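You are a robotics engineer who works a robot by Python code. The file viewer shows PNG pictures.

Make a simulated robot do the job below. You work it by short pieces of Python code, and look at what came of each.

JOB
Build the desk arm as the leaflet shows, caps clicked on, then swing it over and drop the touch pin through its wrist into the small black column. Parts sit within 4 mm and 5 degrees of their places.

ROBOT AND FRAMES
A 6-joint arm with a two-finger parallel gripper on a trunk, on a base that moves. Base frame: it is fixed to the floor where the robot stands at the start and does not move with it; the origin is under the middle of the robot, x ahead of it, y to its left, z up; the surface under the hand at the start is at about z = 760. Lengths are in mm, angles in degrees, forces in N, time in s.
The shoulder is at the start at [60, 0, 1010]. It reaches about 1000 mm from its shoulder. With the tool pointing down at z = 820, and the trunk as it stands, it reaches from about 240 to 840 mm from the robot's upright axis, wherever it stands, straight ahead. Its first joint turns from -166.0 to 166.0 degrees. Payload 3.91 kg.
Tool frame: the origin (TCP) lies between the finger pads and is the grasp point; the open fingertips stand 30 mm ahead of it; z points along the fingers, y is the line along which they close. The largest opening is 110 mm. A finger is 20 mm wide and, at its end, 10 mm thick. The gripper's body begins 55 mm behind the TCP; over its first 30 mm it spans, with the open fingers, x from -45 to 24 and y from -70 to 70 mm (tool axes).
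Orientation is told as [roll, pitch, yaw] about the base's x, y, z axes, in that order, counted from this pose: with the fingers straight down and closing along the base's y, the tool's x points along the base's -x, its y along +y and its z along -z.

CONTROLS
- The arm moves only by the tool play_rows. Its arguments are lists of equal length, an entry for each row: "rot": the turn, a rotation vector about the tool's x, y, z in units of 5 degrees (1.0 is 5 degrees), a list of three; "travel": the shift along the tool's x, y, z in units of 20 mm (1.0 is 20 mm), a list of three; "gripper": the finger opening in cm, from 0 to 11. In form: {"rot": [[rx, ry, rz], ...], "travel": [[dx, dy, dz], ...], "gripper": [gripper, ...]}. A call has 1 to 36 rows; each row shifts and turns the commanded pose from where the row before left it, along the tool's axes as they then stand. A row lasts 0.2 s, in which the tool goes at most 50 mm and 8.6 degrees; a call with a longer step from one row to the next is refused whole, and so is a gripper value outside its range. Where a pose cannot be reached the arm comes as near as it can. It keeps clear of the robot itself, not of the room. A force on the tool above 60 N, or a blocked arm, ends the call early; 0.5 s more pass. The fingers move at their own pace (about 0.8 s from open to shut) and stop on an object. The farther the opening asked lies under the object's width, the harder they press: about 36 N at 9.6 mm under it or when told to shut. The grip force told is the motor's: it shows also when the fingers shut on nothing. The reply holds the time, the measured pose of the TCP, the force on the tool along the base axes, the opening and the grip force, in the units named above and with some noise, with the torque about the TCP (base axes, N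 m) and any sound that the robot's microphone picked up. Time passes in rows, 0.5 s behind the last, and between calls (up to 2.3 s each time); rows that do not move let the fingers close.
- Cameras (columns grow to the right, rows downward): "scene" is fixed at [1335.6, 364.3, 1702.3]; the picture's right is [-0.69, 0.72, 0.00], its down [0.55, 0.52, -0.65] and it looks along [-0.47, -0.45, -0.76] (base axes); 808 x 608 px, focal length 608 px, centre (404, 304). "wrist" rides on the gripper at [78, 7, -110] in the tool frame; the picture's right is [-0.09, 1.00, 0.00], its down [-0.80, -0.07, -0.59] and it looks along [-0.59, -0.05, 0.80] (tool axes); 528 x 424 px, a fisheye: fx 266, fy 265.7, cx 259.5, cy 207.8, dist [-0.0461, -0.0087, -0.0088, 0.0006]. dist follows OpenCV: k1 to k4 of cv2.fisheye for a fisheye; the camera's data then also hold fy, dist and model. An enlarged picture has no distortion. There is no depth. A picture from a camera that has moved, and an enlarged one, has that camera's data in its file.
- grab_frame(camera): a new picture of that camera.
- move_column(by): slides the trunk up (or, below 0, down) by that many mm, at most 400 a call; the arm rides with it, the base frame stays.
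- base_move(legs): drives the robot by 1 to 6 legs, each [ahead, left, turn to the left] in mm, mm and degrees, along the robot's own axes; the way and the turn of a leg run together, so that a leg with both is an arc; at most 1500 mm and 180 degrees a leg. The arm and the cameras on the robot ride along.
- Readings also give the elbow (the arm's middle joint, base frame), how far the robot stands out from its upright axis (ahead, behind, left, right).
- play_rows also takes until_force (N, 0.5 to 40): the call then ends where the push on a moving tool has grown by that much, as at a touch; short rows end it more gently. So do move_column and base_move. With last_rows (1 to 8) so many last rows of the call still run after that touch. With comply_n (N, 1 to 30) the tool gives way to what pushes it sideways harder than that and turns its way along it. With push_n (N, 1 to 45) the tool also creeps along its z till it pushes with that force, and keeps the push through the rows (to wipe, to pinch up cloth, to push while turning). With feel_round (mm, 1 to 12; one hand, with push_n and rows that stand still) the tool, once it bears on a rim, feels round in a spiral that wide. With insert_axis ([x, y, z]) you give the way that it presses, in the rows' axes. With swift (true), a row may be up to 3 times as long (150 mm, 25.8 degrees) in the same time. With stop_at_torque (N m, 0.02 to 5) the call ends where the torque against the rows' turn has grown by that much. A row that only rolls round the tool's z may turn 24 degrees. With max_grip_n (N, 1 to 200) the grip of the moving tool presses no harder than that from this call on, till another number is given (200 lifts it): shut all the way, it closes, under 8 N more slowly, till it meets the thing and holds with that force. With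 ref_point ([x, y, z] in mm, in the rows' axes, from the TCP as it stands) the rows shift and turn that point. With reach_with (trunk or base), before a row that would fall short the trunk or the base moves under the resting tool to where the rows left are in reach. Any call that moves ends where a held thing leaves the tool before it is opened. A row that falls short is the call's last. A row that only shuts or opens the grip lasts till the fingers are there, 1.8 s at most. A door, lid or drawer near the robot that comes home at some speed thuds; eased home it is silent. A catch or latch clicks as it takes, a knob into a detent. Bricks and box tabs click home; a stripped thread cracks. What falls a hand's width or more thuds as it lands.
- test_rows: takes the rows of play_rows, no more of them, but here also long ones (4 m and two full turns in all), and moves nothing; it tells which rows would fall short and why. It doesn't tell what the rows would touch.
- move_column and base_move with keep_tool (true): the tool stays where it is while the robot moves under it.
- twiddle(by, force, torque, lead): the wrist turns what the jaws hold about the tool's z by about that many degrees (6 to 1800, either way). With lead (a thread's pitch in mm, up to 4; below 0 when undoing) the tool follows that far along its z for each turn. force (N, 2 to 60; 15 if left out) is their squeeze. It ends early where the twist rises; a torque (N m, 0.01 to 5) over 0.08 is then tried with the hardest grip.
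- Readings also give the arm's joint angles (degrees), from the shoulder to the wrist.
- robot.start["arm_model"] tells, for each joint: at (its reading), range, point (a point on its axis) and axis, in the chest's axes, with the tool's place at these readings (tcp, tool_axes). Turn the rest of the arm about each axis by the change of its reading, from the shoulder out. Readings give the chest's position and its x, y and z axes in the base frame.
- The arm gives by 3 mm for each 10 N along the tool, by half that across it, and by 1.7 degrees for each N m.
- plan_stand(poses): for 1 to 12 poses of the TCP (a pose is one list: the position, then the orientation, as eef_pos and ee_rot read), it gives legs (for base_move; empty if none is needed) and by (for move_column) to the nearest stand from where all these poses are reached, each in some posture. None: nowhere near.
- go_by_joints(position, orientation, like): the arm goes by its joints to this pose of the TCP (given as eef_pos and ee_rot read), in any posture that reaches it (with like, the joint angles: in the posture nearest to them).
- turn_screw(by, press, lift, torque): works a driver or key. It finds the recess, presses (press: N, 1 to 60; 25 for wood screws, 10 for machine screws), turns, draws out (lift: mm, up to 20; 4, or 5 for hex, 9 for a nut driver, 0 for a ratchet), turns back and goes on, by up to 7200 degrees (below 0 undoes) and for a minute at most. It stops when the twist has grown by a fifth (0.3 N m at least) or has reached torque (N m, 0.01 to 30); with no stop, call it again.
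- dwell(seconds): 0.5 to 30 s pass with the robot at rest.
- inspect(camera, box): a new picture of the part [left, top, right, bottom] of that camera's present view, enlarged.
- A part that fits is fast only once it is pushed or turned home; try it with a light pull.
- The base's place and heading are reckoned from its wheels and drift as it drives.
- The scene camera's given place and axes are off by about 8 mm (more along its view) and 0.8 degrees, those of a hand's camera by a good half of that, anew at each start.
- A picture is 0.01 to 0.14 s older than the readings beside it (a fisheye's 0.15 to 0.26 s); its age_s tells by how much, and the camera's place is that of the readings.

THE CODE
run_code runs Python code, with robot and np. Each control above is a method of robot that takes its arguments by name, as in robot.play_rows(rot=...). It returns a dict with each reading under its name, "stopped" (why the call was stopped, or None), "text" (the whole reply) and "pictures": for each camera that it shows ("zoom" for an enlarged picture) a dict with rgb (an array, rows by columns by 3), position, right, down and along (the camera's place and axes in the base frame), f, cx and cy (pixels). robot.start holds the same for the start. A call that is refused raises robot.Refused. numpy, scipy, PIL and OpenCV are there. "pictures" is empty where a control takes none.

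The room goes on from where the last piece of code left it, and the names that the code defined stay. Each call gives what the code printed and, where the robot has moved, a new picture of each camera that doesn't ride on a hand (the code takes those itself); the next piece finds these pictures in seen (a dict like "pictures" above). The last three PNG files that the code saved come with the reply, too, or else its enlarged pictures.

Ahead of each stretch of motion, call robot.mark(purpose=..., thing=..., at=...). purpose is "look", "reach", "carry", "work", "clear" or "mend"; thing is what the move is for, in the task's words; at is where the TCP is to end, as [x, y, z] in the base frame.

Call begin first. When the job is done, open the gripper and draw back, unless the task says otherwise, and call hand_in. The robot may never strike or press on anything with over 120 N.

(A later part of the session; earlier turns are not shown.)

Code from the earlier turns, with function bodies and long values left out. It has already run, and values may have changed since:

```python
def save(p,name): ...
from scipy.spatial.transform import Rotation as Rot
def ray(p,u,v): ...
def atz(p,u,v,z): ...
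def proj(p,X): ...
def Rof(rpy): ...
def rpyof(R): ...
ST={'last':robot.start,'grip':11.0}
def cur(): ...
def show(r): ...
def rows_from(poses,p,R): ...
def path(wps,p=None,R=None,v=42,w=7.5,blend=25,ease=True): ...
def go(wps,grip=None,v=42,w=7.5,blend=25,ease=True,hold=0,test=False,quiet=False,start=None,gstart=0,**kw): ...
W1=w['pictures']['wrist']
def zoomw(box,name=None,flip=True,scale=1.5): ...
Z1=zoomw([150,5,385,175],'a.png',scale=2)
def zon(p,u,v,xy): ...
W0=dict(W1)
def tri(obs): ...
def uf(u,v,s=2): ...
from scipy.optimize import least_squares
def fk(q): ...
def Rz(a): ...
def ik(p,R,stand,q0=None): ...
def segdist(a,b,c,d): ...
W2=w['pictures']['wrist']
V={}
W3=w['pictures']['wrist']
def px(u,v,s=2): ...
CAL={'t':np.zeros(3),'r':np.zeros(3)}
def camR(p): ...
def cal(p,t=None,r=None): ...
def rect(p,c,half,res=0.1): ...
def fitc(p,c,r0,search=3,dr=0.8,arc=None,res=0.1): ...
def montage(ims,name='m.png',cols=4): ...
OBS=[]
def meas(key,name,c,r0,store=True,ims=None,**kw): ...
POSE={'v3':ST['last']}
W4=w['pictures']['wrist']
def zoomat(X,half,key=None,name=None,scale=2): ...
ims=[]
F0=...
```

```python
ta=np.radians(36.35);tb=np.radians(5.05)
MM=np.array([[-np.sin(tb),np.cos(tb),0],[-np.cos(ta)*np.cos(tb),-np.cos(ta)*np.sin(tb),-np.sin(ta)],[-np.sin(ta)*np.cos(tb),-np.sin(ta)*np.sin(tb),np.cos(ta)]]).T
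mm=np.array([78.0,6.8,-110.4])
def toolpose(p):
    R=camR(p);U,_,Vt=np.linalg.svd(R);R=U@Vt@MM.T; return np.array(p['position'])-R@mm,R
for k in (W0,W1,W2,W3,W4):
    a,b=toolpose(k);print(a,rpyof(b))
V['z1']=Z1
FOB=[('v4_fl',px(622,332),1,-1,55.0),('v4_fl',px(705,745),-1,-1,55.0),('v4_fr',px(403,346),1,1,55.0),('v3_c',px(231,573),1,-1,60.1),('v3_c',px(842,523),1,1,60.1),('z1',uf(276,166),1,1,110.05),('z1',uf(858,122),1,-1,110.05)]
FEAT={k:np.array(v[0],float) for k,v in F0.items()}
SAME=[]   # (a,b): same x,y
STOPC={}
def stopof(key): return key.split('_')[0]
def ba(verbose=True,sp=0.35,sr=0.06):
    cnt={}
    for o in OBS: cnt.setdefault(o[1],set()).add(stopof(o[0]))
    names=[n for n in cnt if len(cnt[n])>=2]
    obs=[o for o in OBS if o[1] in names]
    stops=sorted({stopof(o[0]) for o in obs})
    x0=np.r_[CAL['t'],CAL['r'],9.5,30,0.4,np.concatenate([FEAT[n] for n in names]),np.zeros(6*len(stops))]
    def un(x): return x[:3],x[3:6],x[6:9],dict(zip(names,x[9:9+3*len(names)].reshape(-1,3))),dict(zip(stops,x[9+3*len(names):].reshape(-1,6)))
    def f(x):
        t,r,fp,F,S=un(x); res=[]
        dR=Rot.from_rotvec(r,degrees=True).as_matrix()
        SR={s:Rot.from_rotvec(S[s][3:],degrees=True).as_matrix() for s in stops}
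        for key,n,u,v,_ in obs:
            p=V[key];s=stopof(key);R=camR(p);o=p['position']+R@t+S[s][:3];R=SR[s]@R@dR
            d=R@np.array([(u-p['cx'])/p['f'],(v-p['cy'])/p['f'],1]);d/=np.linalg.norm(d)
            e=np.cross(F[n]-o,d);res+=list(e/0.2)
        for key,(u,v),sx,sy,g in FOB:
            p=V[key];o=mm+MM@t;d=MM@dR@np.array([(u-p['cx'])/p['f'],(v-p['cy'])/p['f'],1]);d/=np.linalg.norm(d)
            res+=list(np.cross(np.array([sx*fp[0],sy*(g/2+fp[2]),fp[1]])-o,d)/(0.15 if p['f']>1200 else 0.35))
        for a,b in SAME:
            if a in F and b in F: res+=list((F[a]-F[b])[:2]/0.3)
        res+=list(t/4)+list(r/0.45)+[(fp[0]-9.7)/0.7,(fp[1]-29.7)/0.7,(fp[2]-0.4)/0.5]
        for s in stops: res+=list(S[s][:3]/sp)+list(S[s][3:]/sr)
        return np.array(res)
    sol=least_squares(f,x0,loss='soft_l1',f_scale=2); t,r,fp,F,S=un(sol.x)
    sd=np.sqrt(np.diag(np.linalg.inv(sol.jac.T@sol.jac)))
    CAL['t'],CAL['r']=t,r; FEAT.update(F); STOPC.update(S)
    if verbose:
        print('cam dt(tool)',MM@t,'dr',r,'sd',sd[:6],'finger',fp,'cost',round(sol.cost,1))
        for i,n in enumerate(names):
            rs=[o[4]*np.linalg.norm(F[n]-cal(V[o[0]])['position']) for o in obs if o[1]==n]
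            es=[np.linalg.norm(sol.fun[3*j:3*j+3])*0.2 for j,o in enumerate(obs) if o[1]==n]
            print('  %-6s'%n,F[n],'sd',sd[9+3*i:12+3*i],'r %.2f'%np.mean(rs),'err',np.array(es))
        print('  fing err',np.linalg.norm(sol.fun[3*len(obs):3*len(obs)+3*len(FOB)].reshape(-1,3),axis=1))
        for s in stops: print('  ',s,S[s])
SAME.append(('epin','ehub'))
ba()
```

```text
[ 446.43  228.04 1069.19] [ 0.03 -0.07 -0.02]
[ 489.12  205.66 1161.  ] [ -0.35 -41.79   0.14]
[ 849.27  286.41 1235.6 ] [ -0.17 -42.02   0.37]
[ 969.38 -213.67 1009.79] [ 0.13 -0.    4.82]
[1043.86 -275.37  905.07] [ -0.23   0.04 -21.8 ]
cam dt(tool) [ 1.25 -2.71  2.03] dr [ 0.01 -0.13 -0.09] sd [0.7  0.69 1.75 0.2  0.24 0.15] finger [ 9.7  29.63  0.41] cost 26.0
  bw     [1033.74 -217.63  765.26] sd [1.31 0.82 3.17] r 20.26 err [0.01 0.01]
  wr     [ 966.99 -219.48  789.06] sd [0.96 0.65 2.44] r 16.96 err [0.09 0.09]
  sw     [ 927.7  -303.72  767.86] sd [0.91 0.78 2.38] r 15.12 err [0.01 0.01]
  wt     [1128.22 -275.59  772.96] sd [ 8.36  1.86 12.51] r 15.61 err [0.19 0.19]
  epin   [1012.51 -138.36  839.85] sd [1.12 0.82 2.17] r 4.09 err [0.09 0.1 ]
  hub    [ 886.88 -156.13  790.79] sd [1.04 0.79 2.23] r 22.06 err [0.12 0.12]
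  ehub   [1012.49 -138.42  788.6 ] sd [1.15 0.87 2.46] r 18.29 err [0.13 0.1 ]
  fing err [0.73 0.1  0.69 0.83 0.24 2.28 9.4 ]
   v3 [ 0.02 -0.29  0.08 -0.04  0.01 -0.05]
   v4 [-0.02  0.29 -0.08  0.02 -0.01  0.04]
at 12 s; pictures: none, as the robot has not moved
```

```python
FOB=FOB[:5]; ba()
c4_=cal(V['v4_col']);c3_=cal(V['v3_c'])
for a,b in (((392,248),(214,387)),((631,233),(322,428)),((377,316),(196,427)),((640,298),(311,467)),((360,401),(176,477)),((651,381),(301,521))):
    print(tri([(c4_,*px(*a)),(c3_,*px(*b))]))
for zz in (832,836,840):
    C=np.array([atz(c4_,*px(*a),zz) for a in ((342,503),(663,484),(668,765),(375,781))])
    print(zz,C.mean(0),np.linalg.norm(C-np.roll(C,1,0),axis=1),[round(np.degrees(np.arctan2(*(C[i]-C[i-1])[1::-1])),1) for i in range(4)],C[0],C[1])
for zz in (756,760,764):
    print(zz,[atz(c4_,*px(*a),zz) for a in ((392,248),(631,233))])
```

```text
cam dt(tool) [ 2.27 -2.6   0.52] dr [-0.04 -0.19 -0.02] sd [0.74 0.7  2.16 0.2  0.25 0.17] finger [ 9.79 29.68  0.75] cost 3.8
  bw     [1032.95 -217.59  767.17] sd [1.42 0.87 3.34] r 20.24 err [0.01 0.01]
  wr     [ 966.26 -219.34  790.76] sd [1.12 0.7  2.68] r 16.95 err [0.11 0.11]
  sw     [ 926.88 -303.49  769.48] sd [1.02 0.82 2.57] r 15.12 err [0. 0.]
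  wt     [1126.33 -275.41  776.29] sd [ 8.41  1.9  12.56] r 15.51 err [0.18 0.18]
  epin   [1011.83 -138.33  841.55] sd [1.32 0.84 2.48] r 4.09 err [0.09 0.09]
  hub    [ 886.27 -155.87  792.27] sd [1.21 0.85 2.48] r 22.05 err [0.1 0.1]
  ehub   [1011.84 -138.41  790.34] sd [1.34 0.9  2.78] r 18.28 err [0.11 0.09]
  fing err [0.37 0.58 0.1  0.57 0.12]
   v3 [ 0.03 -0.15  0.06 -0.02  0.   -0.05]
   v4 [-0.03  0.15 -0.06  0.01 -0.01  0.04]
(array([1025.8 , -288.11,  764.61]), [0.7, 0.7])
(array([1038.2 , -263.37,  759.66]), [0.3, 0.3])
(array([1026.11, -288.57,  788.18]), [0.6, 0.6])
(array([1039.69, -263.93,  779.54]), [0.1, 0.1])
(array([1025.54, -288.07,  816.47]), [0.6, 0.6])
(array([1038.5 , -263.11,  810.64]), [0.4, 0.4])
832 [1047.93 -283.47  832.  ] [29.04 29.37 29.   29.22] [np.float64(156.5), np.float64(66.7), np.float64(-23.8), np.float64(-113.2)] [1028.84 -291.15  832.  ] [1040.44 -264.16  832.  ]
836 [1046.25 -282.55  836.  ] [28.4  28.73 28.36 28.58] [np.float64(156.5), np.float64(66.7), np.float64(-23.8), np.float64(-113.2)] [1027.58 -290.06  836.  ] [1038.92 -263.66  836.  ]
840 [1044.57 -281.63  840.  ] [27.77 28.09 27.73 27.94] [np.float64(156.5), np.float64(66.7), np.float64(-23.8), np.float64(-113.2)] [1026.31 -288.97  840.  ] [1037.41 -263.16  840.  ]
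756 [array([1027.67, -290.43,  756.  ]), array([1039.08, -264.  ,  756.  ])]
760 [array([1026.8 , -289.67,  760.  ]), array([1038.03, -263.65,  760.  ])]
764 [array([1025.92, -288.91,  764.  ]), array([1036.98, -263.3 ,  764.  ])]
at 12 s; pictures: none, as the robot has not moved
```

```python
def frame():
    if ST.get('Wt')!=ST['last']['time_s']:
        ST['W']=robot.grab_frame(camera='wrist')['pictures']['wrist']; ST['Wt']=ST['last']['time_s']
    return ST['W']
def cur(): return toolpose(frame())
def where():
    p,R=cur(); print('   tool(cam)',p,rpyof(R)); return p,R
def grip(g,n=1,**kw):
    r=robot.play_rows(rot=[[0,0,0]]*n,travel=[[0,0,0]]*n,gripper=[g]*n,**kw); ST['last']=r; ST['grip']=g; show(r); return r
robot.mark(purpose='reach',thing='small black column',at=[1044.6,-281.6,838])
Rc=Rof([0,0,-23.5])
r=go([([1044.6,-281.6,875],Rc),([1044.6,-281.6,838],Rc)],grip=4.4,v=25); where()
zoomat([1044.6,-281.6,830],35,'v5_col','a.png')
zoomat([1033,-217.6,767],35,'v5_bw');zoomat([966,-219,790],35,'v5_wr');zoomat([1123,-274,786],35,'v5_wt','b.png');zoomat([987,-290,775],35,'v5_scap')
```

```text
t 13.4 pos [1047.1, -282.6, 838.1] rot [0.2, -0.1, -23.5] F [-0.1, 0.1, -0.1] T [0.02, -0.04, 0.01] gap 43.9 gf 0.0 stop None
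    joint angles: [25.2, 76.5, 0.0, 36.9, 0.2, 66.5, -1.6]
    joints allow a turn about the tool's z of: [170.0, -170.0]
   tool(cam) [1046.32 -283.18  836.9 ] [  0.19  -0.09 -23.35]
at 13 s; pictures: scene, a.png, b.png
```

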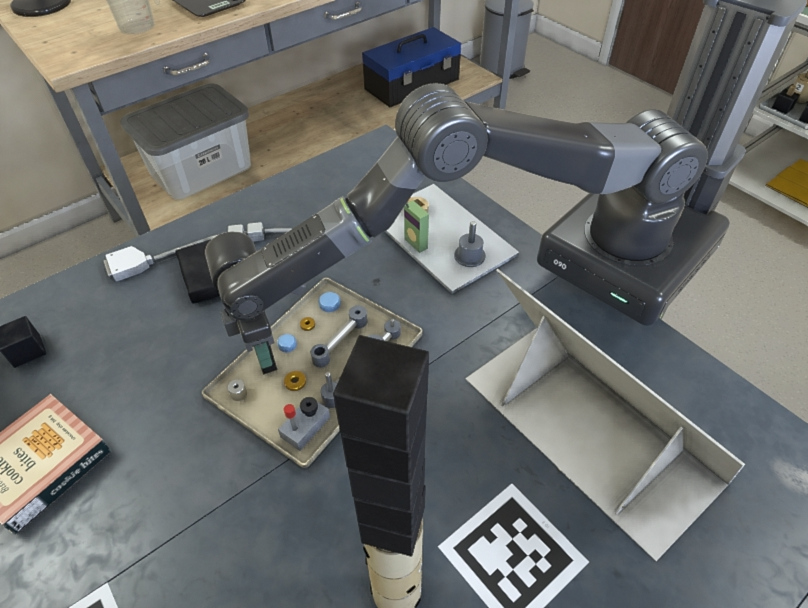

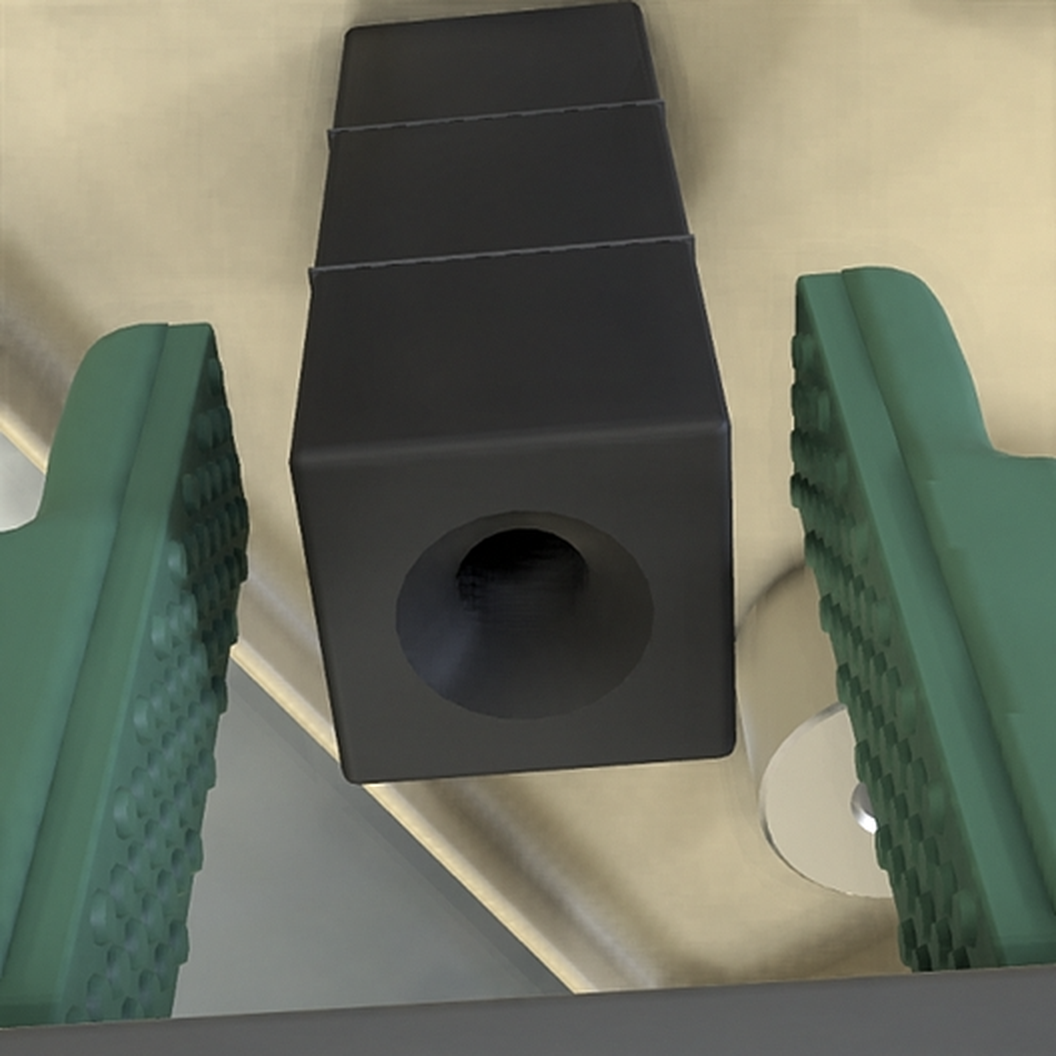

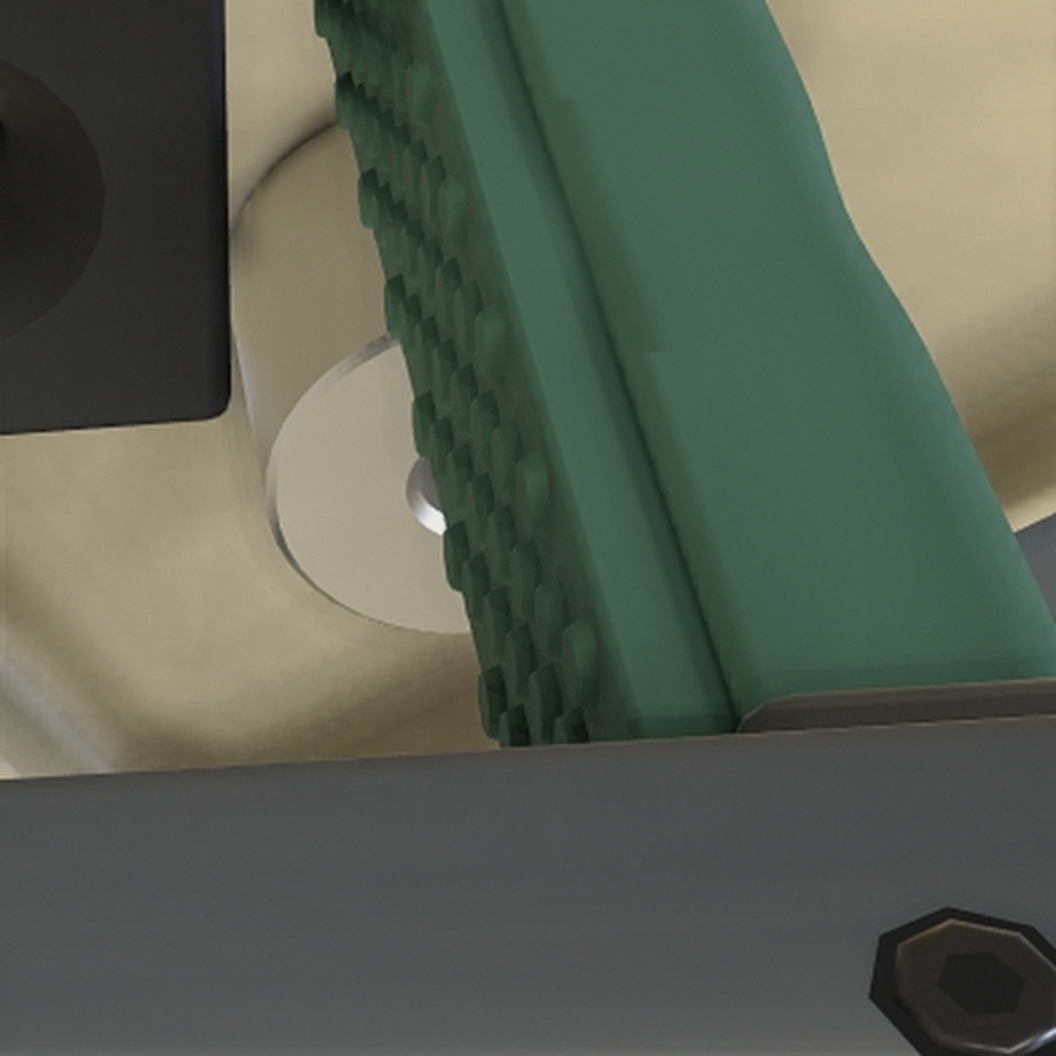

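```python
ims=[]
FEAT['col']=np.array([1044.6,-281.6,840]);FEAT['wt']=np.array([1121,-274,786.])
meas('v4_col','col',FEAT['col'],8.8,ims=ims,dr=0.8,search=2);meas('v5_col','col',FEAT['col'],8.8,ims=ims,dr=0.8,search=2)
meas('v5_bw','bw',FEAT['bw'],20.1,ims=ims,dr=.6,search=3);meas('v5_wr','wr',FEAT['wr'],16.9,ims=ims,dr=.6,search=3)
meas('v5_wt','wt',FEAT['wt'],15,ims=ims,dr=0,search=4,arc=(170,320))
montage(ims)
FOB+= [('v5_col',px(213,322),1,-1,43.95),('v5_col',px(798,276),1,1,43.95)]
ba()
r=grip(1.6); where()
zoomat([1044.6,-281.6,825],40,'v5h_col','a.png')
```

```text
v4_col    col      [1044.77 -281.83  840.  ] r 8.62 res 0.01
v5_col    col      [1043.85 -281.53  840.  ] r 8.54 res 0.01
v5_bw     bw       [1032.06 -218.04  767.17] r 20.12 res 0.05
v5_wr     wr       [ 965.83 -220.02  790.76] r 16.66 res 0.06
v5_wt     wt       [1119.   -273.96  786.  ] r 15.00 res 0.08
cam dt(tool) [ 1.82 -2.24  0.63] dr [ 0.07 -0.33 -0.06] sd [0.57 0.63 2.07 0.17 0.2  0.16] finger [ 9.77 29.68  0.71] cost 6.0
  bw     [1032.56 -217.99  766.77] sd [1.19 0.63 2.65] r 20.21 err [0.07 0.05 0.12]
  wr     [ 966.09 -219.67  789.85] sd [1.02 0.53 2.32] r 16.91 err [0.09 0.21 0.11]
  sw     [ 926.52 -303.86  769.21] sd [0.92 0.7  2.36] r 15.14 err [0.03 0.03]
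  wt     [1119.57 -274.23  785.37] sd [1.83 0.82 2.88] r 15.00 err [0.16 0.25 0.08]
  epin   [1011.77 -138.55  840.95] sd [1.24 0.62 2.35] r 4.09 err [0.1  0.11]
  hub    [ 886.03 -156.08  791.96] sd [1.12 0.7  2.32] r 22.07 err [0.09 0.09]
  ehub   [1011.72 -138.64  789.54] sd [1.26 0.65 2.6 ] r 18.30 err [0.13 0.09]
  col    [1044.98 -281.93  838.78] sd [1.35 0.71 2.58] r 8.64 err [0.04 0.04]
  fing err [0.36 0.61 0.09 0.6  0.09 0.16 0.28]
   v3 [-0.03 -0.1   0.1  -0.01  0.   -0.04]
   v4 [-0.1   0.05 -0.29 -0.01  0.02  0.07]
   v5 [ 0.14  0.05  0.18  0.01 -0.02 -0.03]
t 14.1 pos [1046.7, -282.1, 837.9] rot [0.3, 0.0, -23.5] F [0.5, -0.2, 0.3] T [0.0, 0.02, -0.02] gap 27.4 gf 35.7 stop None
    mean force: [0.18, -0.19, -0.08]
    joint angles: [25.2, 76.5, 0.0, 37.0, 0.3, 66.5, -1.6]
    joints allow a turn about the tool's z of: [170.0, -170.0]
   tool(cam) [1045.79 -282.7   836.69] [  0.21  -0.01 -23.36]
at 14 s; pictures: scene, m.png, a.png
```

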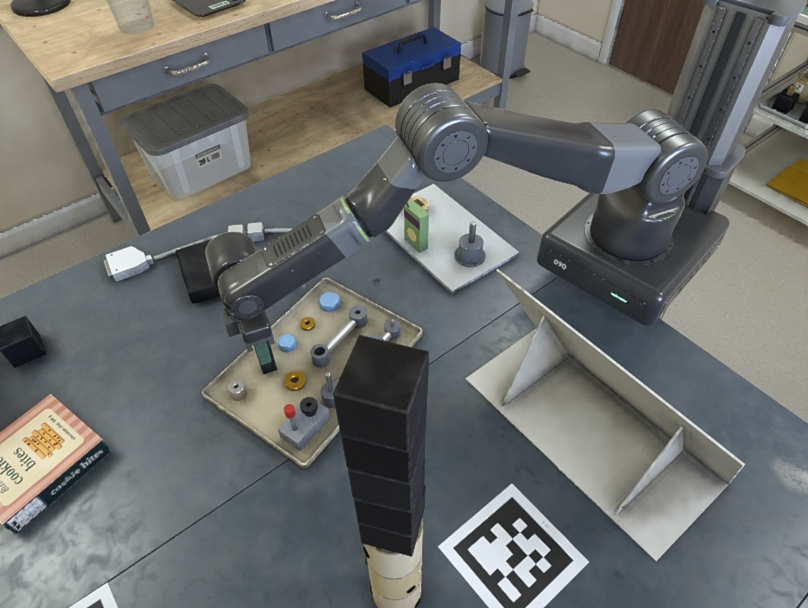

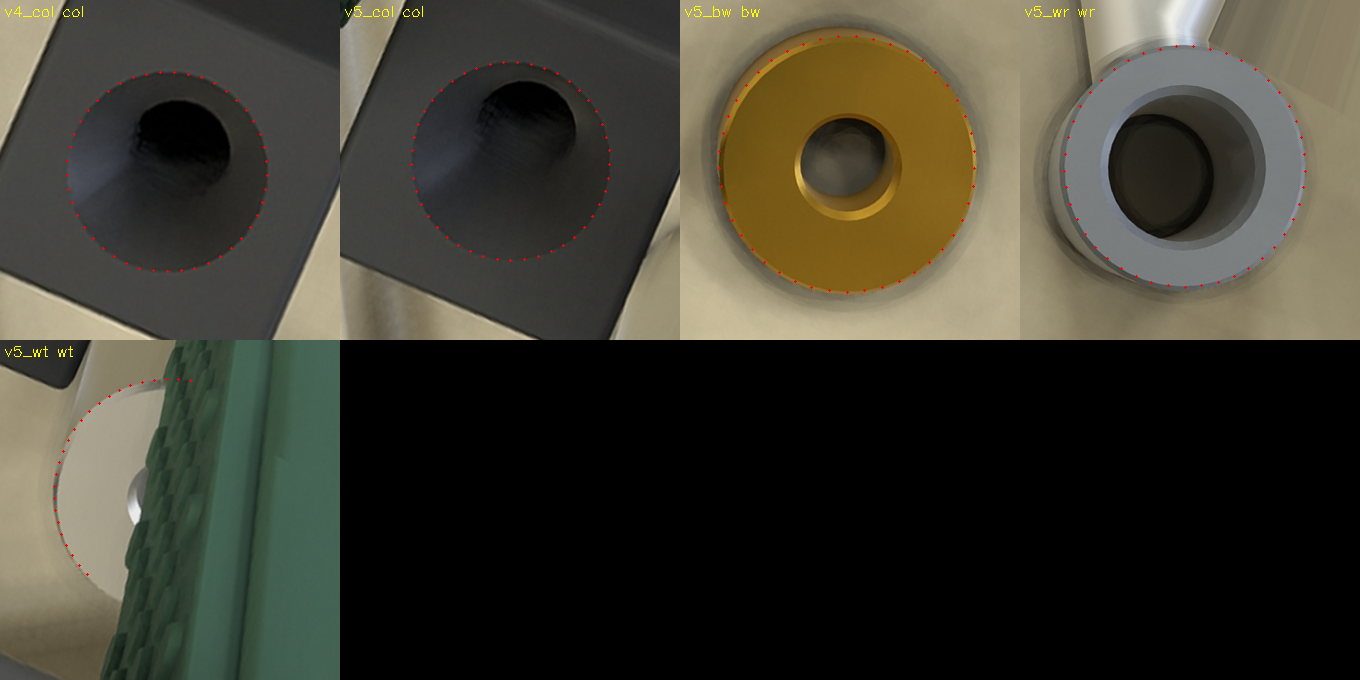

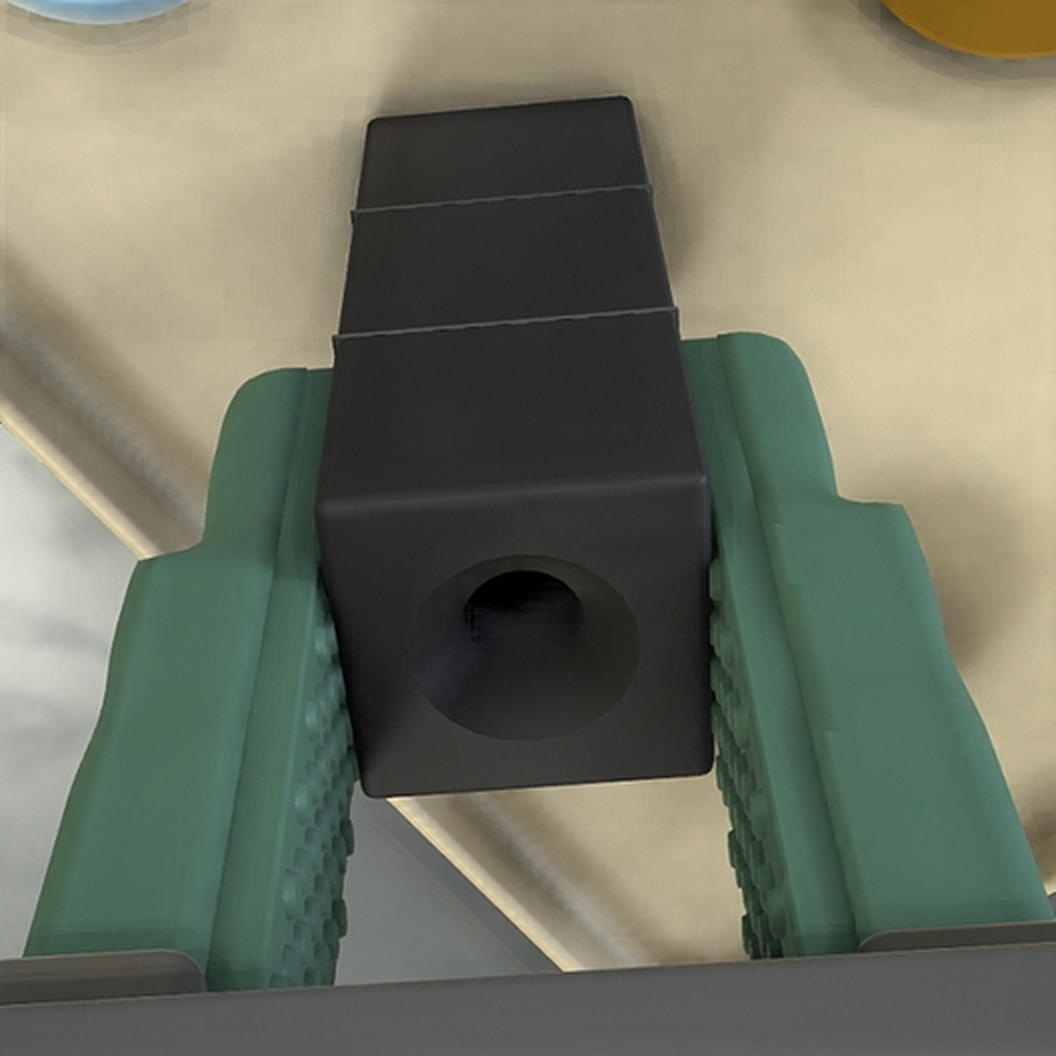

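```python
def intool(key,X):
    p,R=toolpose(V[key]); return R.T@(np.array(X)-p)
ims=[];X,_=meas('v5h_col','colh',FEAT['col'],8.6,store=False,ims=ims,dr=.5,search=2); print('col top in tool',intool('v5h_col',X))
ST['cmd']=(np.array([1045.7,-282.4,837.6]),Rof([0.08,-0.03,-23.5]))
def mv(wps,fine=False,**kw):
    """move from the tracked commanded pose (or, fine, from the measured one)"""
    st=cur() if fine or ST['cmd'] is None else ST['cmd']
    r=go(wps,start=st,**kw)
    if kw.get('test'): return r
    p,R=cur()
    if r['stopped'] or any(k in kw for k in('push_n','comply_n')): ST['cmd']=None
    else:
        if fine and ST['cmd'] is not None:
            tp=ST['cmd'][0]+np.array(wps[-1][0])-st[0]; tR=wps[-1][1]@st[1].T@ST['cmd'][1]
        else: tp,tR=np.array(wps[-1][0],float),wps[-1][1]
        a=0.3; ST['cmd']=(tp+a*(p-tp),tR@Rot.from_rotvec(a*Rot.from_matrix(tR.T@R).as_rotvec()).as_matrix())
    print('   tool(cam)',p,rpyof(R),'err',p-np.array(wps[-1][0]))
    return r
Rs=Rof([0,0,-10])
robot.mark(purpose='carry',thing='small black column',at=[610,-386,965])
r=mv([([1045.7,-282.4,900],Rof([0,0,-23.5])),([900,-330,965],Rof([0,0,-19])),([610,-386,965],Rs)],blend=40)
save(frame(),'a.png')
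zoomat([537,-374,790],45,'v6_sock','b.png')
zoomat([570,-187,840],45,'v6_post','c.png')
```

```text
v5h_col   colh     [1044.92 -282.33  838.78] r 8.71 res 0.03
col top in tool [ 0.94  0.01 -2.09]
t 15.9 pos [923.4, -320.1, 950.5] rot [0.1, -0.2, -20.1] F [-0.1, -1.0, 0.8] T [0.0, 0.0, -0.03] gap 16.1 gf 0.1 stop stopped in row 7: the held thing left the tool; the commanded pose is now the measured one
    joint angles: [33.1, 57.1, 0.0, 59.2, 0.2, 63.5, -12.8]
    joints allow a turn about the tool's z of: [180.0, -160.0]
    stopped in row 7: the held thing left the tool; the commanded pose is now the measured one
   tool(cam) [ 924.02 -320.3   949.9 ] [  0.19  -0.38 -19.94] err [314.02  65.7  -15.1 ]
out of view v6_sock 105.62151625271292 -55.51381449588405
out of view v6_post 238.02079859556963 -93.05334585056863
at 16 s; pictures: scene, a.png
```

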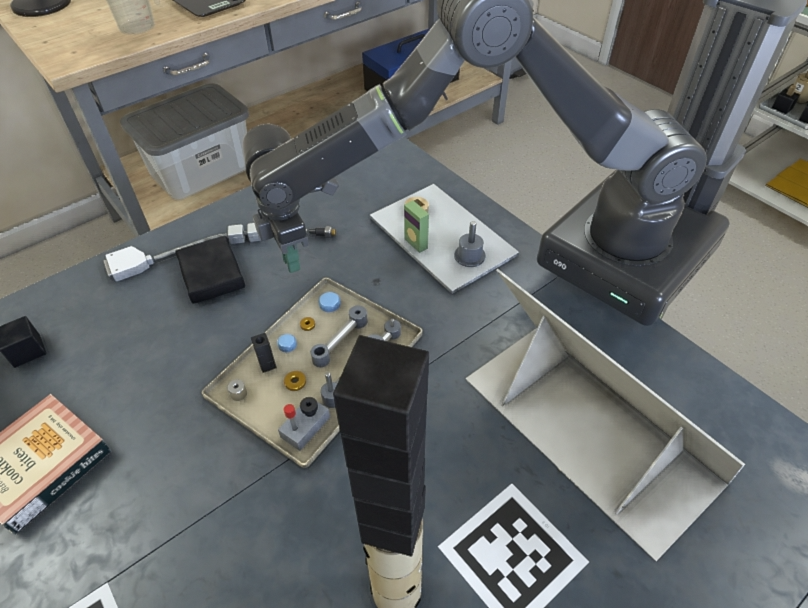

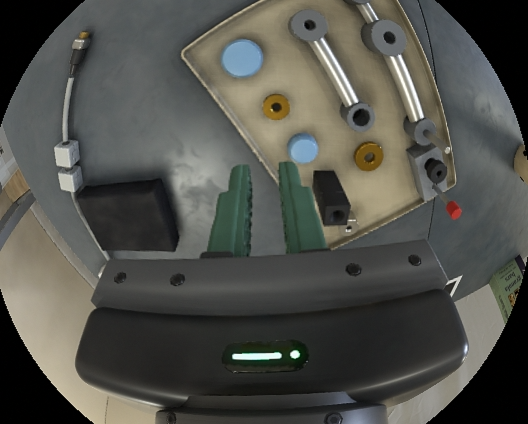

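```python
print(ST['last']['text'])
zoomat([1045,-282,810],50,'v6_col','a.png')
z=robot.inspect(camera='scene',box=[225,310,315,400]); save(z['pictures']['zoom'],'b.png')
ims=[];meas('v6_col','colx',FEAT['col'],8.6,store=False,ims=ims,dr=.5,search=8)
for n,r0 in (('bw',20.1),('wr',16.9),('sw',15),('hub',22),('epin',4.1),('ehub',18.2)):
    zoomat(FEAT[n],r0+12,'v6_'+n); meas('v6_'+n,n,FEAT[n],r0,ims=ims,dr=.5,search=2)
FEAT['fe']=np.array([852,-235.5,790.]);FEAT['bcap']=np.array([863,-309,772.]);FEAT['scap']=np.array([988,-290,772.])
zoomat(FEAT['fe'],30,'v6_fe');meas('v6_fe','fe',FEAT['fe'],18.1,ims=ims,dr=.5,search=3);meas('v3_a','fe',FEAT['fe'],18.1,dr=.5,search=3)
zoomat(FEAT['bcap'],35,'v6_bcap');zoomat(FEAT['scap'],35,'v6_scap')
montage(ims);ba()
```

```text
time_s: 15.9
eef_pos: [923.4, -320.1, 950.5]
ee_rot: [0.1, -0.2, -20.1]
ft_force: [-0.1, -1.0, 0.8]
wrist_torque: [0.0, 0.0, -0.03]
finger_gap: 16.1
grip_force: 0.1
joint angles: [33.1, 57.1, 0.0, 59.2, 0.2, 63.5, -12.8]
elbow: [703.1, -103.7, 1362.8]
joints allow a turn about the tool's z of: [180.0, -160.0]
trunk travel left (down, up): [-500.0, 40.0]
robot x, y, heading: [361.0, 76.8, 0.3]
stands out: [649.0, 280.0, 280.0, 463.0]
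chest position: [362.9, 76.2, 1084.6]
chest axes: [[1.0, 0.0064, -0.0018], [-0.0064, 1.0, 0.0014], [0.0018, -0.0014, 1.0]]
stopped in row 7: the held thing left the tool; the commanded pose is now the measured one
v6_col    colx     [1044.91 -286.64  838.78] r 8.67 res 0.03
v6_bw     bw       [1034.21 -218.3   766.77] r 20.23 res 0.05
v6_wr     wr       [ 967.03 -220.54  789.85] r 17.17 res 0.01
v6_sw     sw       [ 927.39 -304.85  769.21] r 15.12 res 0.00
v6_hub    hub      [ 886.6  -156.93  791.96] r 22.25 res 0.03
v6_epin   epin     [1013.09 -138.61  840.95] r 4.15 res 0.06
v6_ehub   ehub     [1013.33 -138.61  789.54] r 18.34 res 0.01
v6_fe     fe       [ 851.64 -235.92  790.  ] r 17.85 res 0.06
v3_a      fe       [ 851.13 -235.51  790.  ] r 18.21 res 0.04
cam dt(tool) [ 1.74 -2.29  0.21] dr [ 0.18 -0.29 -0.21] sd [0.46 0.61 1.95 0.15 0.16 0.14] finger [ 9.82 29.69  0.75] cost 11.0
  bw     [1031.75 -218.16  768.37] sd [1.08 0.57 2.34] r 20.10 err [0.04 0.1  0.17 0.09]
  wr     [ 965.73 -219.96  790.15] sd [0.95 0.5  2.1 ] r 16.98 err [0.07 0.28 0.02 0.17]
  sw     [ 926.32 -304.33  769.58] sd [0.88 0.6  2.07] r 15.13 err [0.02 0.08 0.06]
  wt     [1119.43 -274.11  785.43] sd [1.77 0.75 2.77] r 15.01 err [0.07 0.19 0.11]
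  epin   [1011.02 -138.9   841.91] sd [1.12 0.57 2.18] r 4.09 err [0.15 0.19 0.04]
  hub    [ 885.4  -156.54  792.24] sd [0.99 0.63 2.13] r 22.14 err [0.18 0.12 0.14]
  ehub   [1010.9  -139.06  790.91] sd [1.12 0.6  2.35] r 18.22 err [0.21 0.05 0.16]
  col    [1044.87 -281.93  839.11] sd [1.31 0.69 2.52] r 8.64 err [0.04 0.04]
  fe     [ 850.72 -236.06  791.9 ] sd [0.91 0.59 2.39] r 17.95 err [0.12 0.13]
  fing err [0.37 0.44 0.57 0.74 0.15 0.03 0.3 ]
   v3 [ 0.02 -0.16  0.3  -0.01 -0.02 -0.05]
   v4 [-0.07 -0.04 -0.22 -0.02 -0.    0.1 ]
   v5 [ 0.14 -0.05  0.2   0.   -0.02 -0.02]
   v6 [-0.09  0.26 -0.28  0.02  0.05 -0.  ]
at 16 s; pictures: a.png, b.png, m.png
```

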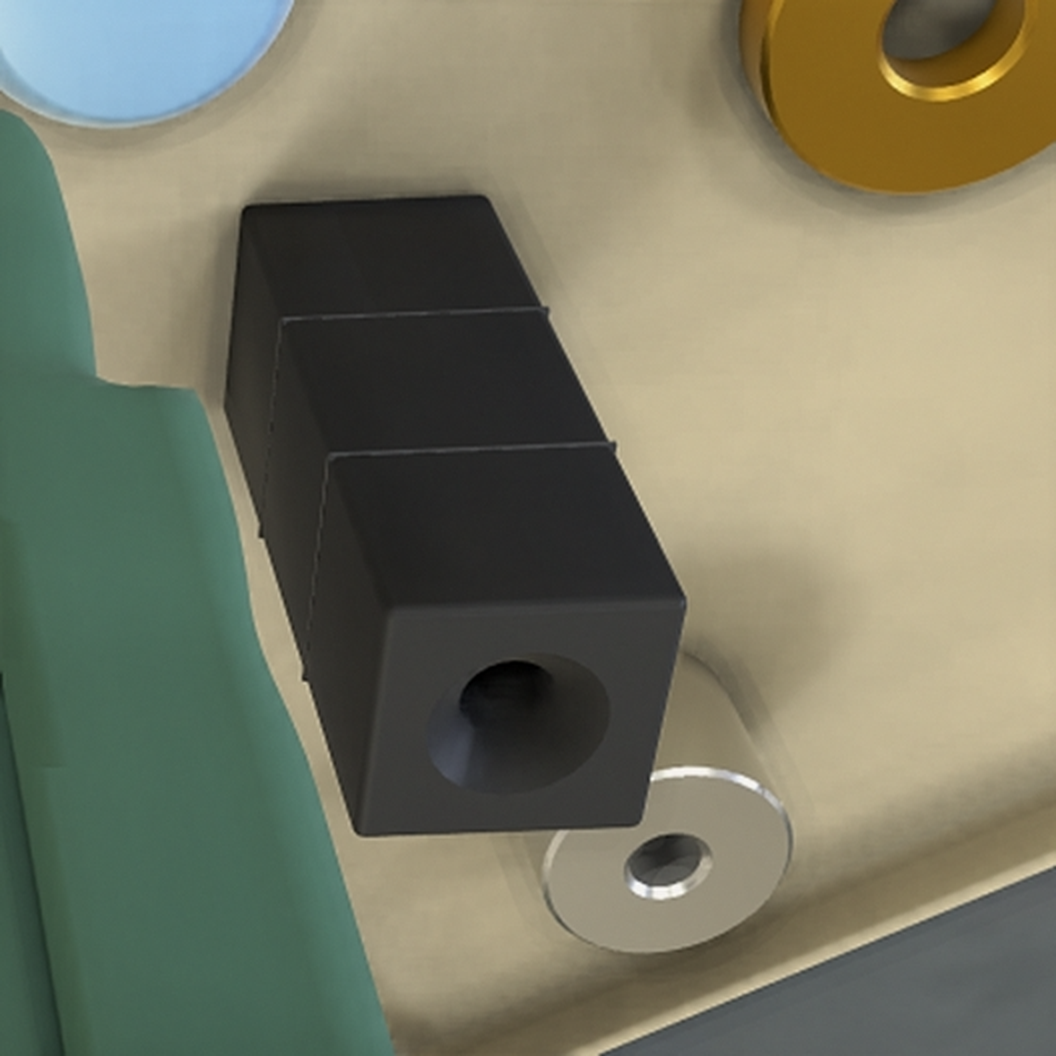

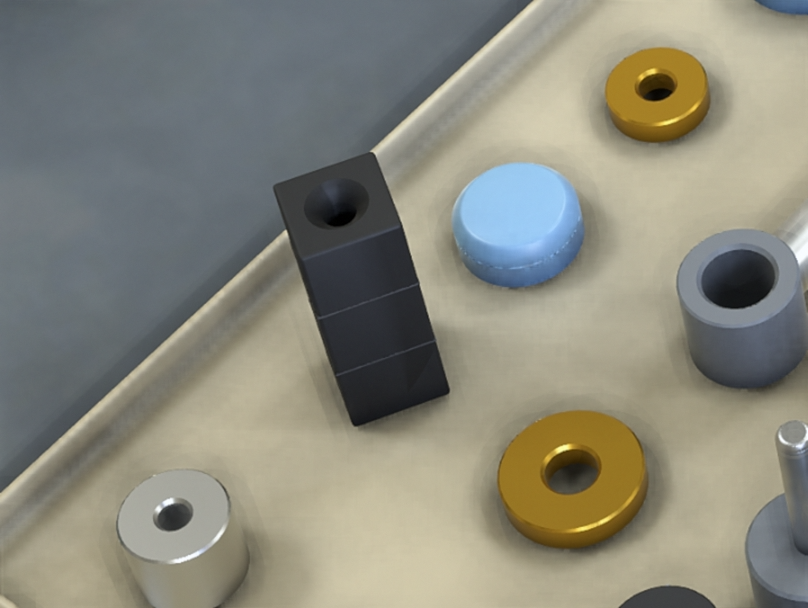

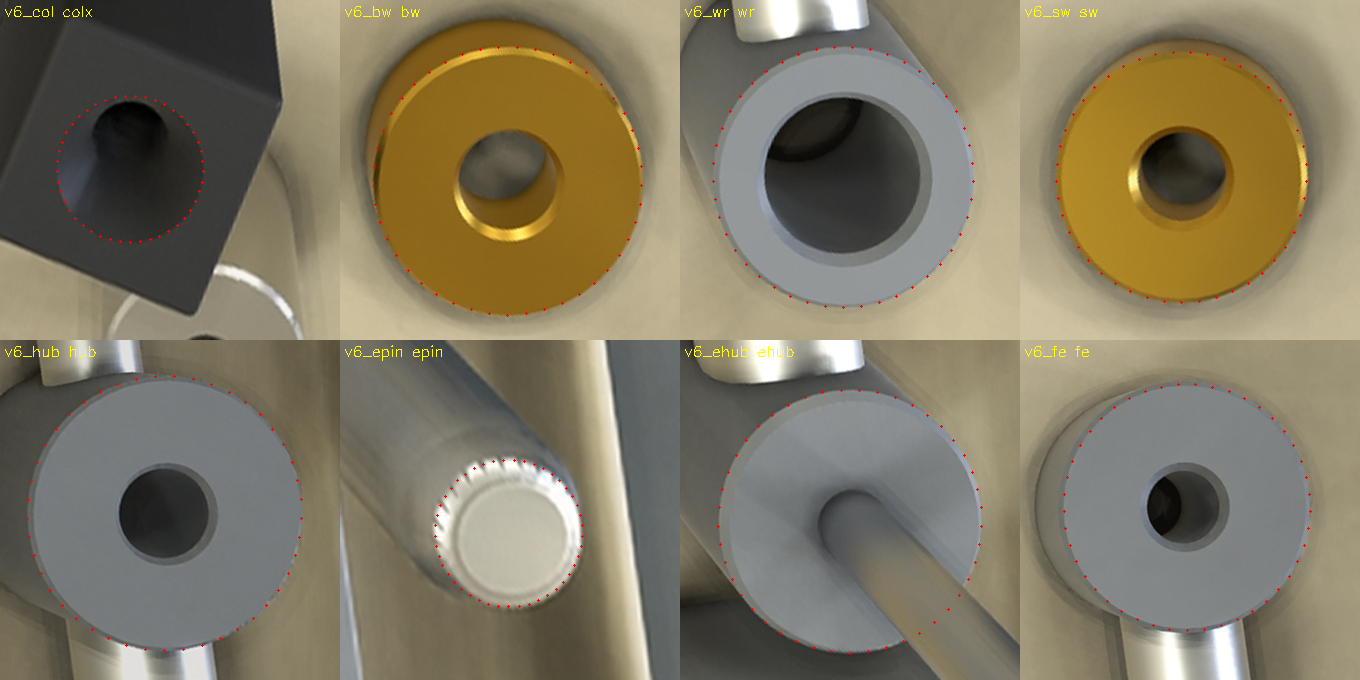

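```python
X,_=meas('v6_col','colx',FEAT['col'],8.6,store=False,dr=.5,search=8)
c6=cal(V['v6_col'])
C=np.array([atz(c6,*px(*a),839.1) for a in ((389,607),(686,597),(642,827),(353,838))])
print(C.mean(0),np.linalg.norm(C-np.roll(C,1,0),axis=1),[round(np.degrees(np.arctan2(*(C[i]-C[i-1])[1::-1])),1) for i in range(4)])
yaw=np.mean([(np.degrees(np.arctan2(*(C[i]-C[i-1])[1::-1]))+45)%90-45 for i in range(4)]);print(yaw)
Rc=Rof([0,0,yaw])
robot.mark(purpose='mend',thing='small black column',at=[X[0],X[1],829])
r=mv([([X[0]-6,X[1]-1,905],Rc),([X[0],X[1],880],Rc),([X[0],X[1],829],Rc)],grip=4.8,v=32,blend=12)
zoomat([X[0],X[1],825],40,'v7_col','a.png')
```

```text
v6_col    colx     [1044.49 -285.95  839.11] r 8.26 res 0.13
[1043.7 -286.2  839.1] [28.19 27.3  27.94 28.17] [np.float64(156.6), np.float64(67.5), np.float64(-21.6), np.float64(-112.0)]
-22.361029626257544
t 17.9 pos [1042.8, -285.8, 830.6] rot [0.0, 0.2, -22.5] F [-0.2, -0.8, 0.5] T [-0.02, 0.01, -0.04] gap 47.9 gf 0.1 stop None
    joint angles: [25.5, 77.0, 0.0, 37.3, 0.0, 65.8, -2.8]
    joints allow a turn about the tool's z of: [170.0, -170.0]
   tool(cam) [1043.06 -285.37  830.18] [ -0.01  -0.06 -22.49] err [-1.43  0.58  1.18]
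at 18 s; pictures: scene, a.png
```

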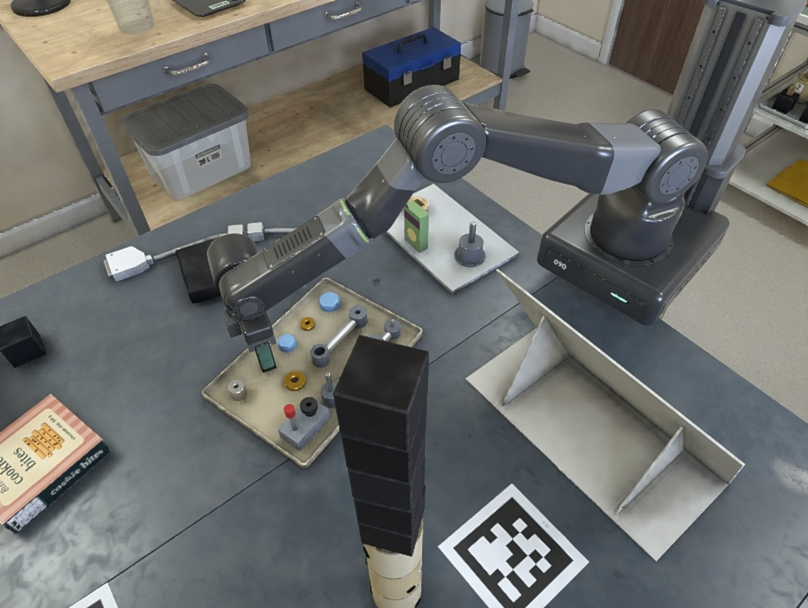

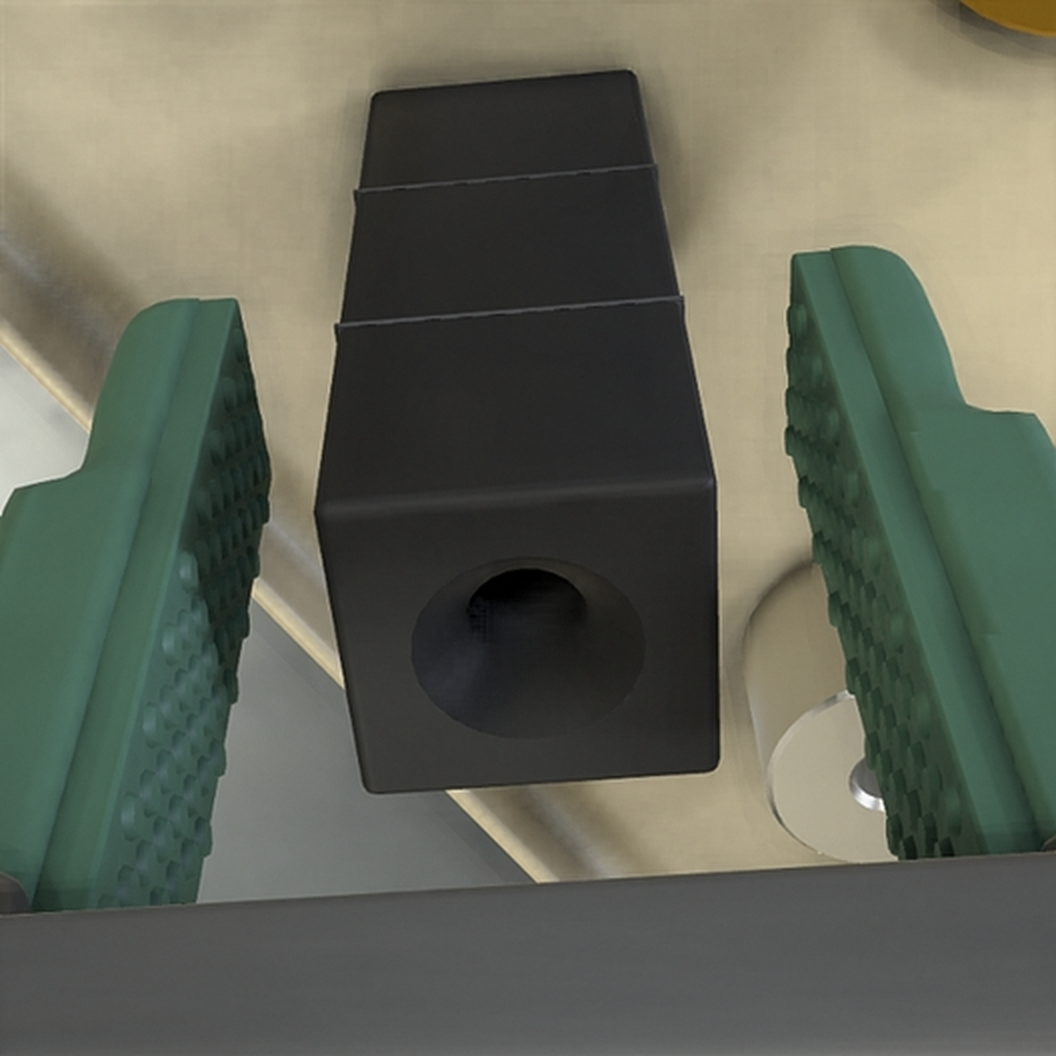

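```python
r=grip(0,n=2)
zoomat([X[0],X[1],825],40,'v7h_col')
Xh,_=meas('v7h_col','colh',[X[0],X[1],839.1],8.6,store=False,dr=.4,search=2); print('col top in tool',intool('v7h_col',Xh))
robot.mark(purpose='carry',thing='small black column',at=[X[0],X[1],845])
r=mv([([X[0],X[1],845],Rc)],v=7,hold=2)
zoomat([X[0],X[1],835],40,'v8_col','a.png')
p,R=cur();Xh2,_=meas('v8_col','colh',p+R@intool('v7h_col',Xh),8.6,store=False,dr=.4,search=4); print('col top in tool',intool('v8_col',Xh2))
```

```text
t 18.8 pos [1042.8, -285.8, 830.1] rot [0.0, 0.1, -22.5] F [0.9, 0.1, -1.0] T [-0.01, 0.01, -0.02] gap 27.4 gf 35.6 stop None
    mean force: [0.19, -0.08, -0.18]
    joint angles: [25.5, 77.0, 0.0, 37.3, 0.0, 65.7, -2.7]
    joints allow a turn about the tool's z of: [170.0, -170.0]
v7h_col   colh     [1044.32 -285.88  839.1 ] r 8.77 res 0.04
col top in tool [-1.43  0.02 -9.37]
t 20.1 pos [1043.8, -286.2, 844.9] rot [0.0, 0.1, -22.5] F [-0.2, -0.1, -0.9] T [0.0, -0.01, 0.0] gap 27.4 gf 35.7 stop None
    mean force: [0.19, 0.18, -0.13]
    joint angles: [25.5, 75.7, 0.0, 37.5, 0.0, 66.8, -2.7]
    joints allow a turn about the tool's z of: [170.0, -170.0]
   tool(cam) [1043.44 -286.56  845.23] [ -0.03  -0.02 -22.38] err [-1.05 -0.61  0.23]
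v8_col    colh     [1044.76 -287.1   854.6 ] r 8.77 res 0.05
col top in tool [-1.43 -0.   -9.37]
at 20 s; pictures: scene, a.png
```

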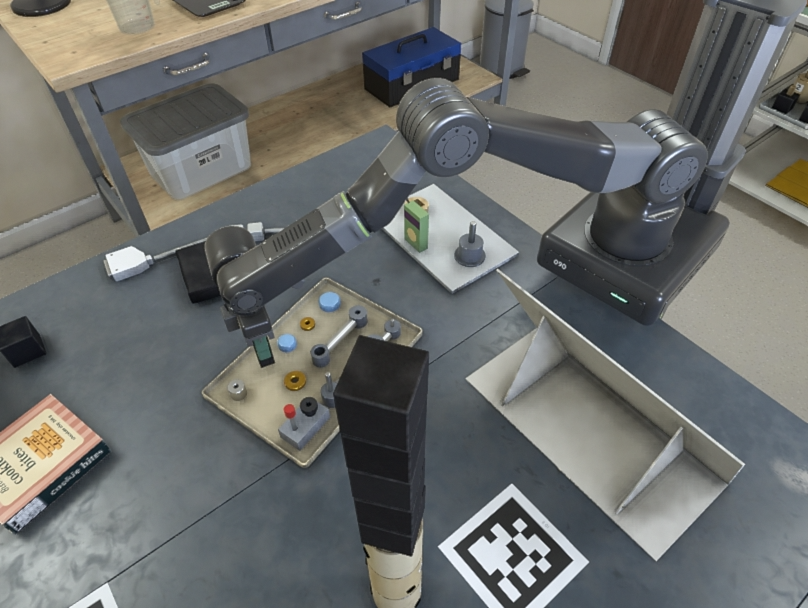

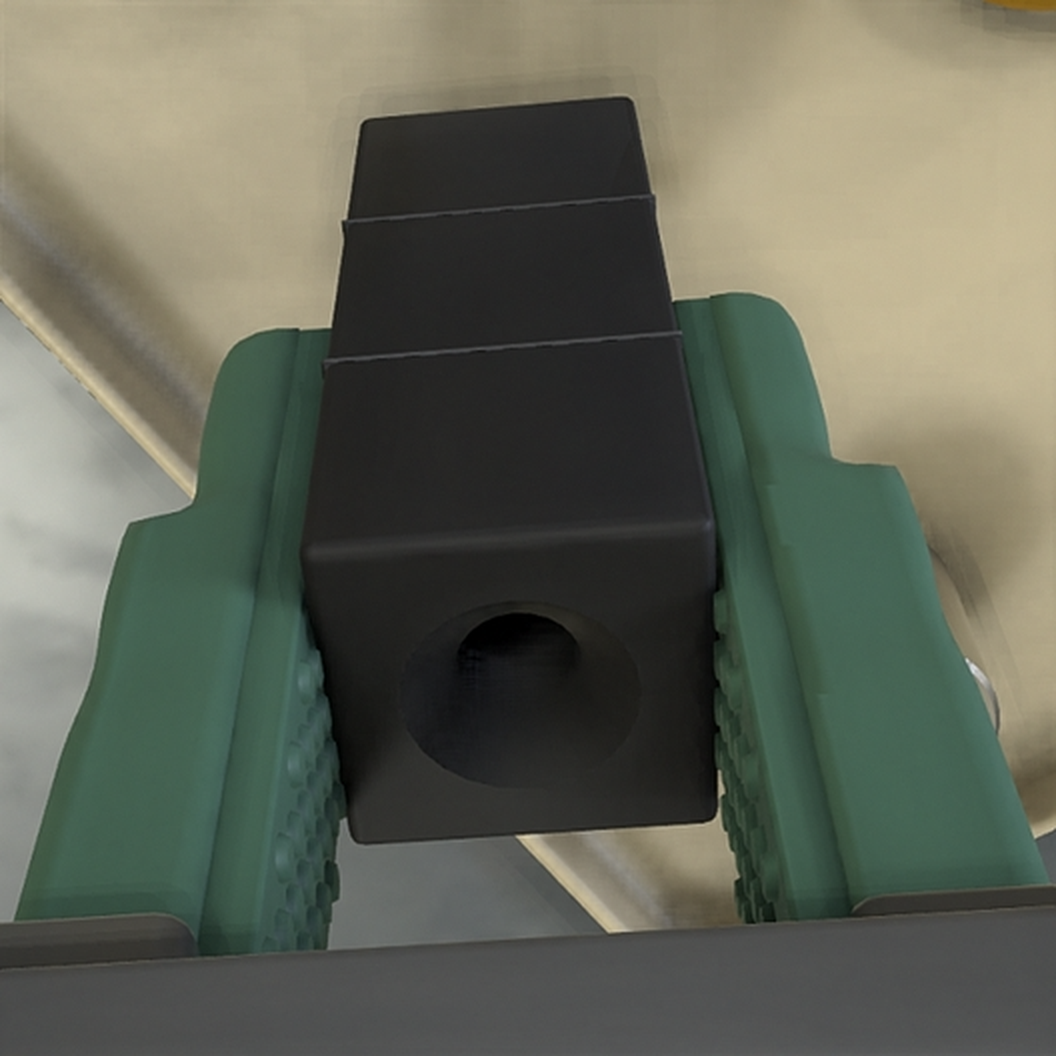

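```python
robot.mark(purpose='carry',thing='small black column',at=[610,-386,955])
r=mv([([1040,-287,885],Rc),([900,-335,955],Rof([0,0,-19])),([610,-386,955],Rs)],blend=40,v=34)
save(frame(),'a.png')
zoomat([537,-374,790],45,'v9_sock','b.png')
zoomat([570,-187,840],35,'v9_post','c.png')
```

```text
t 24.4 pos [608.0, -384.9, 955.2] rot [-0.3, 0.0, -10.0] F [0.0, -0.2, -1.8] T [0.0, 0.01, 0.0] gap 27.4 gf 35.8 stop None
    joint angles: [60.8, 42.7, 0.0, 88.5, -0.4, 48.6, -50.0]
    joints allow a turn about the tool's z of: [220.0, -120.0]
   tool(cam) [ 608.27 -385.99  954.45] [ -0.22  -0.09 -10.15] err [-1.73  0.01 -0.55]
at 24 s; pictures: scene, a.png, b.png, c.png
```

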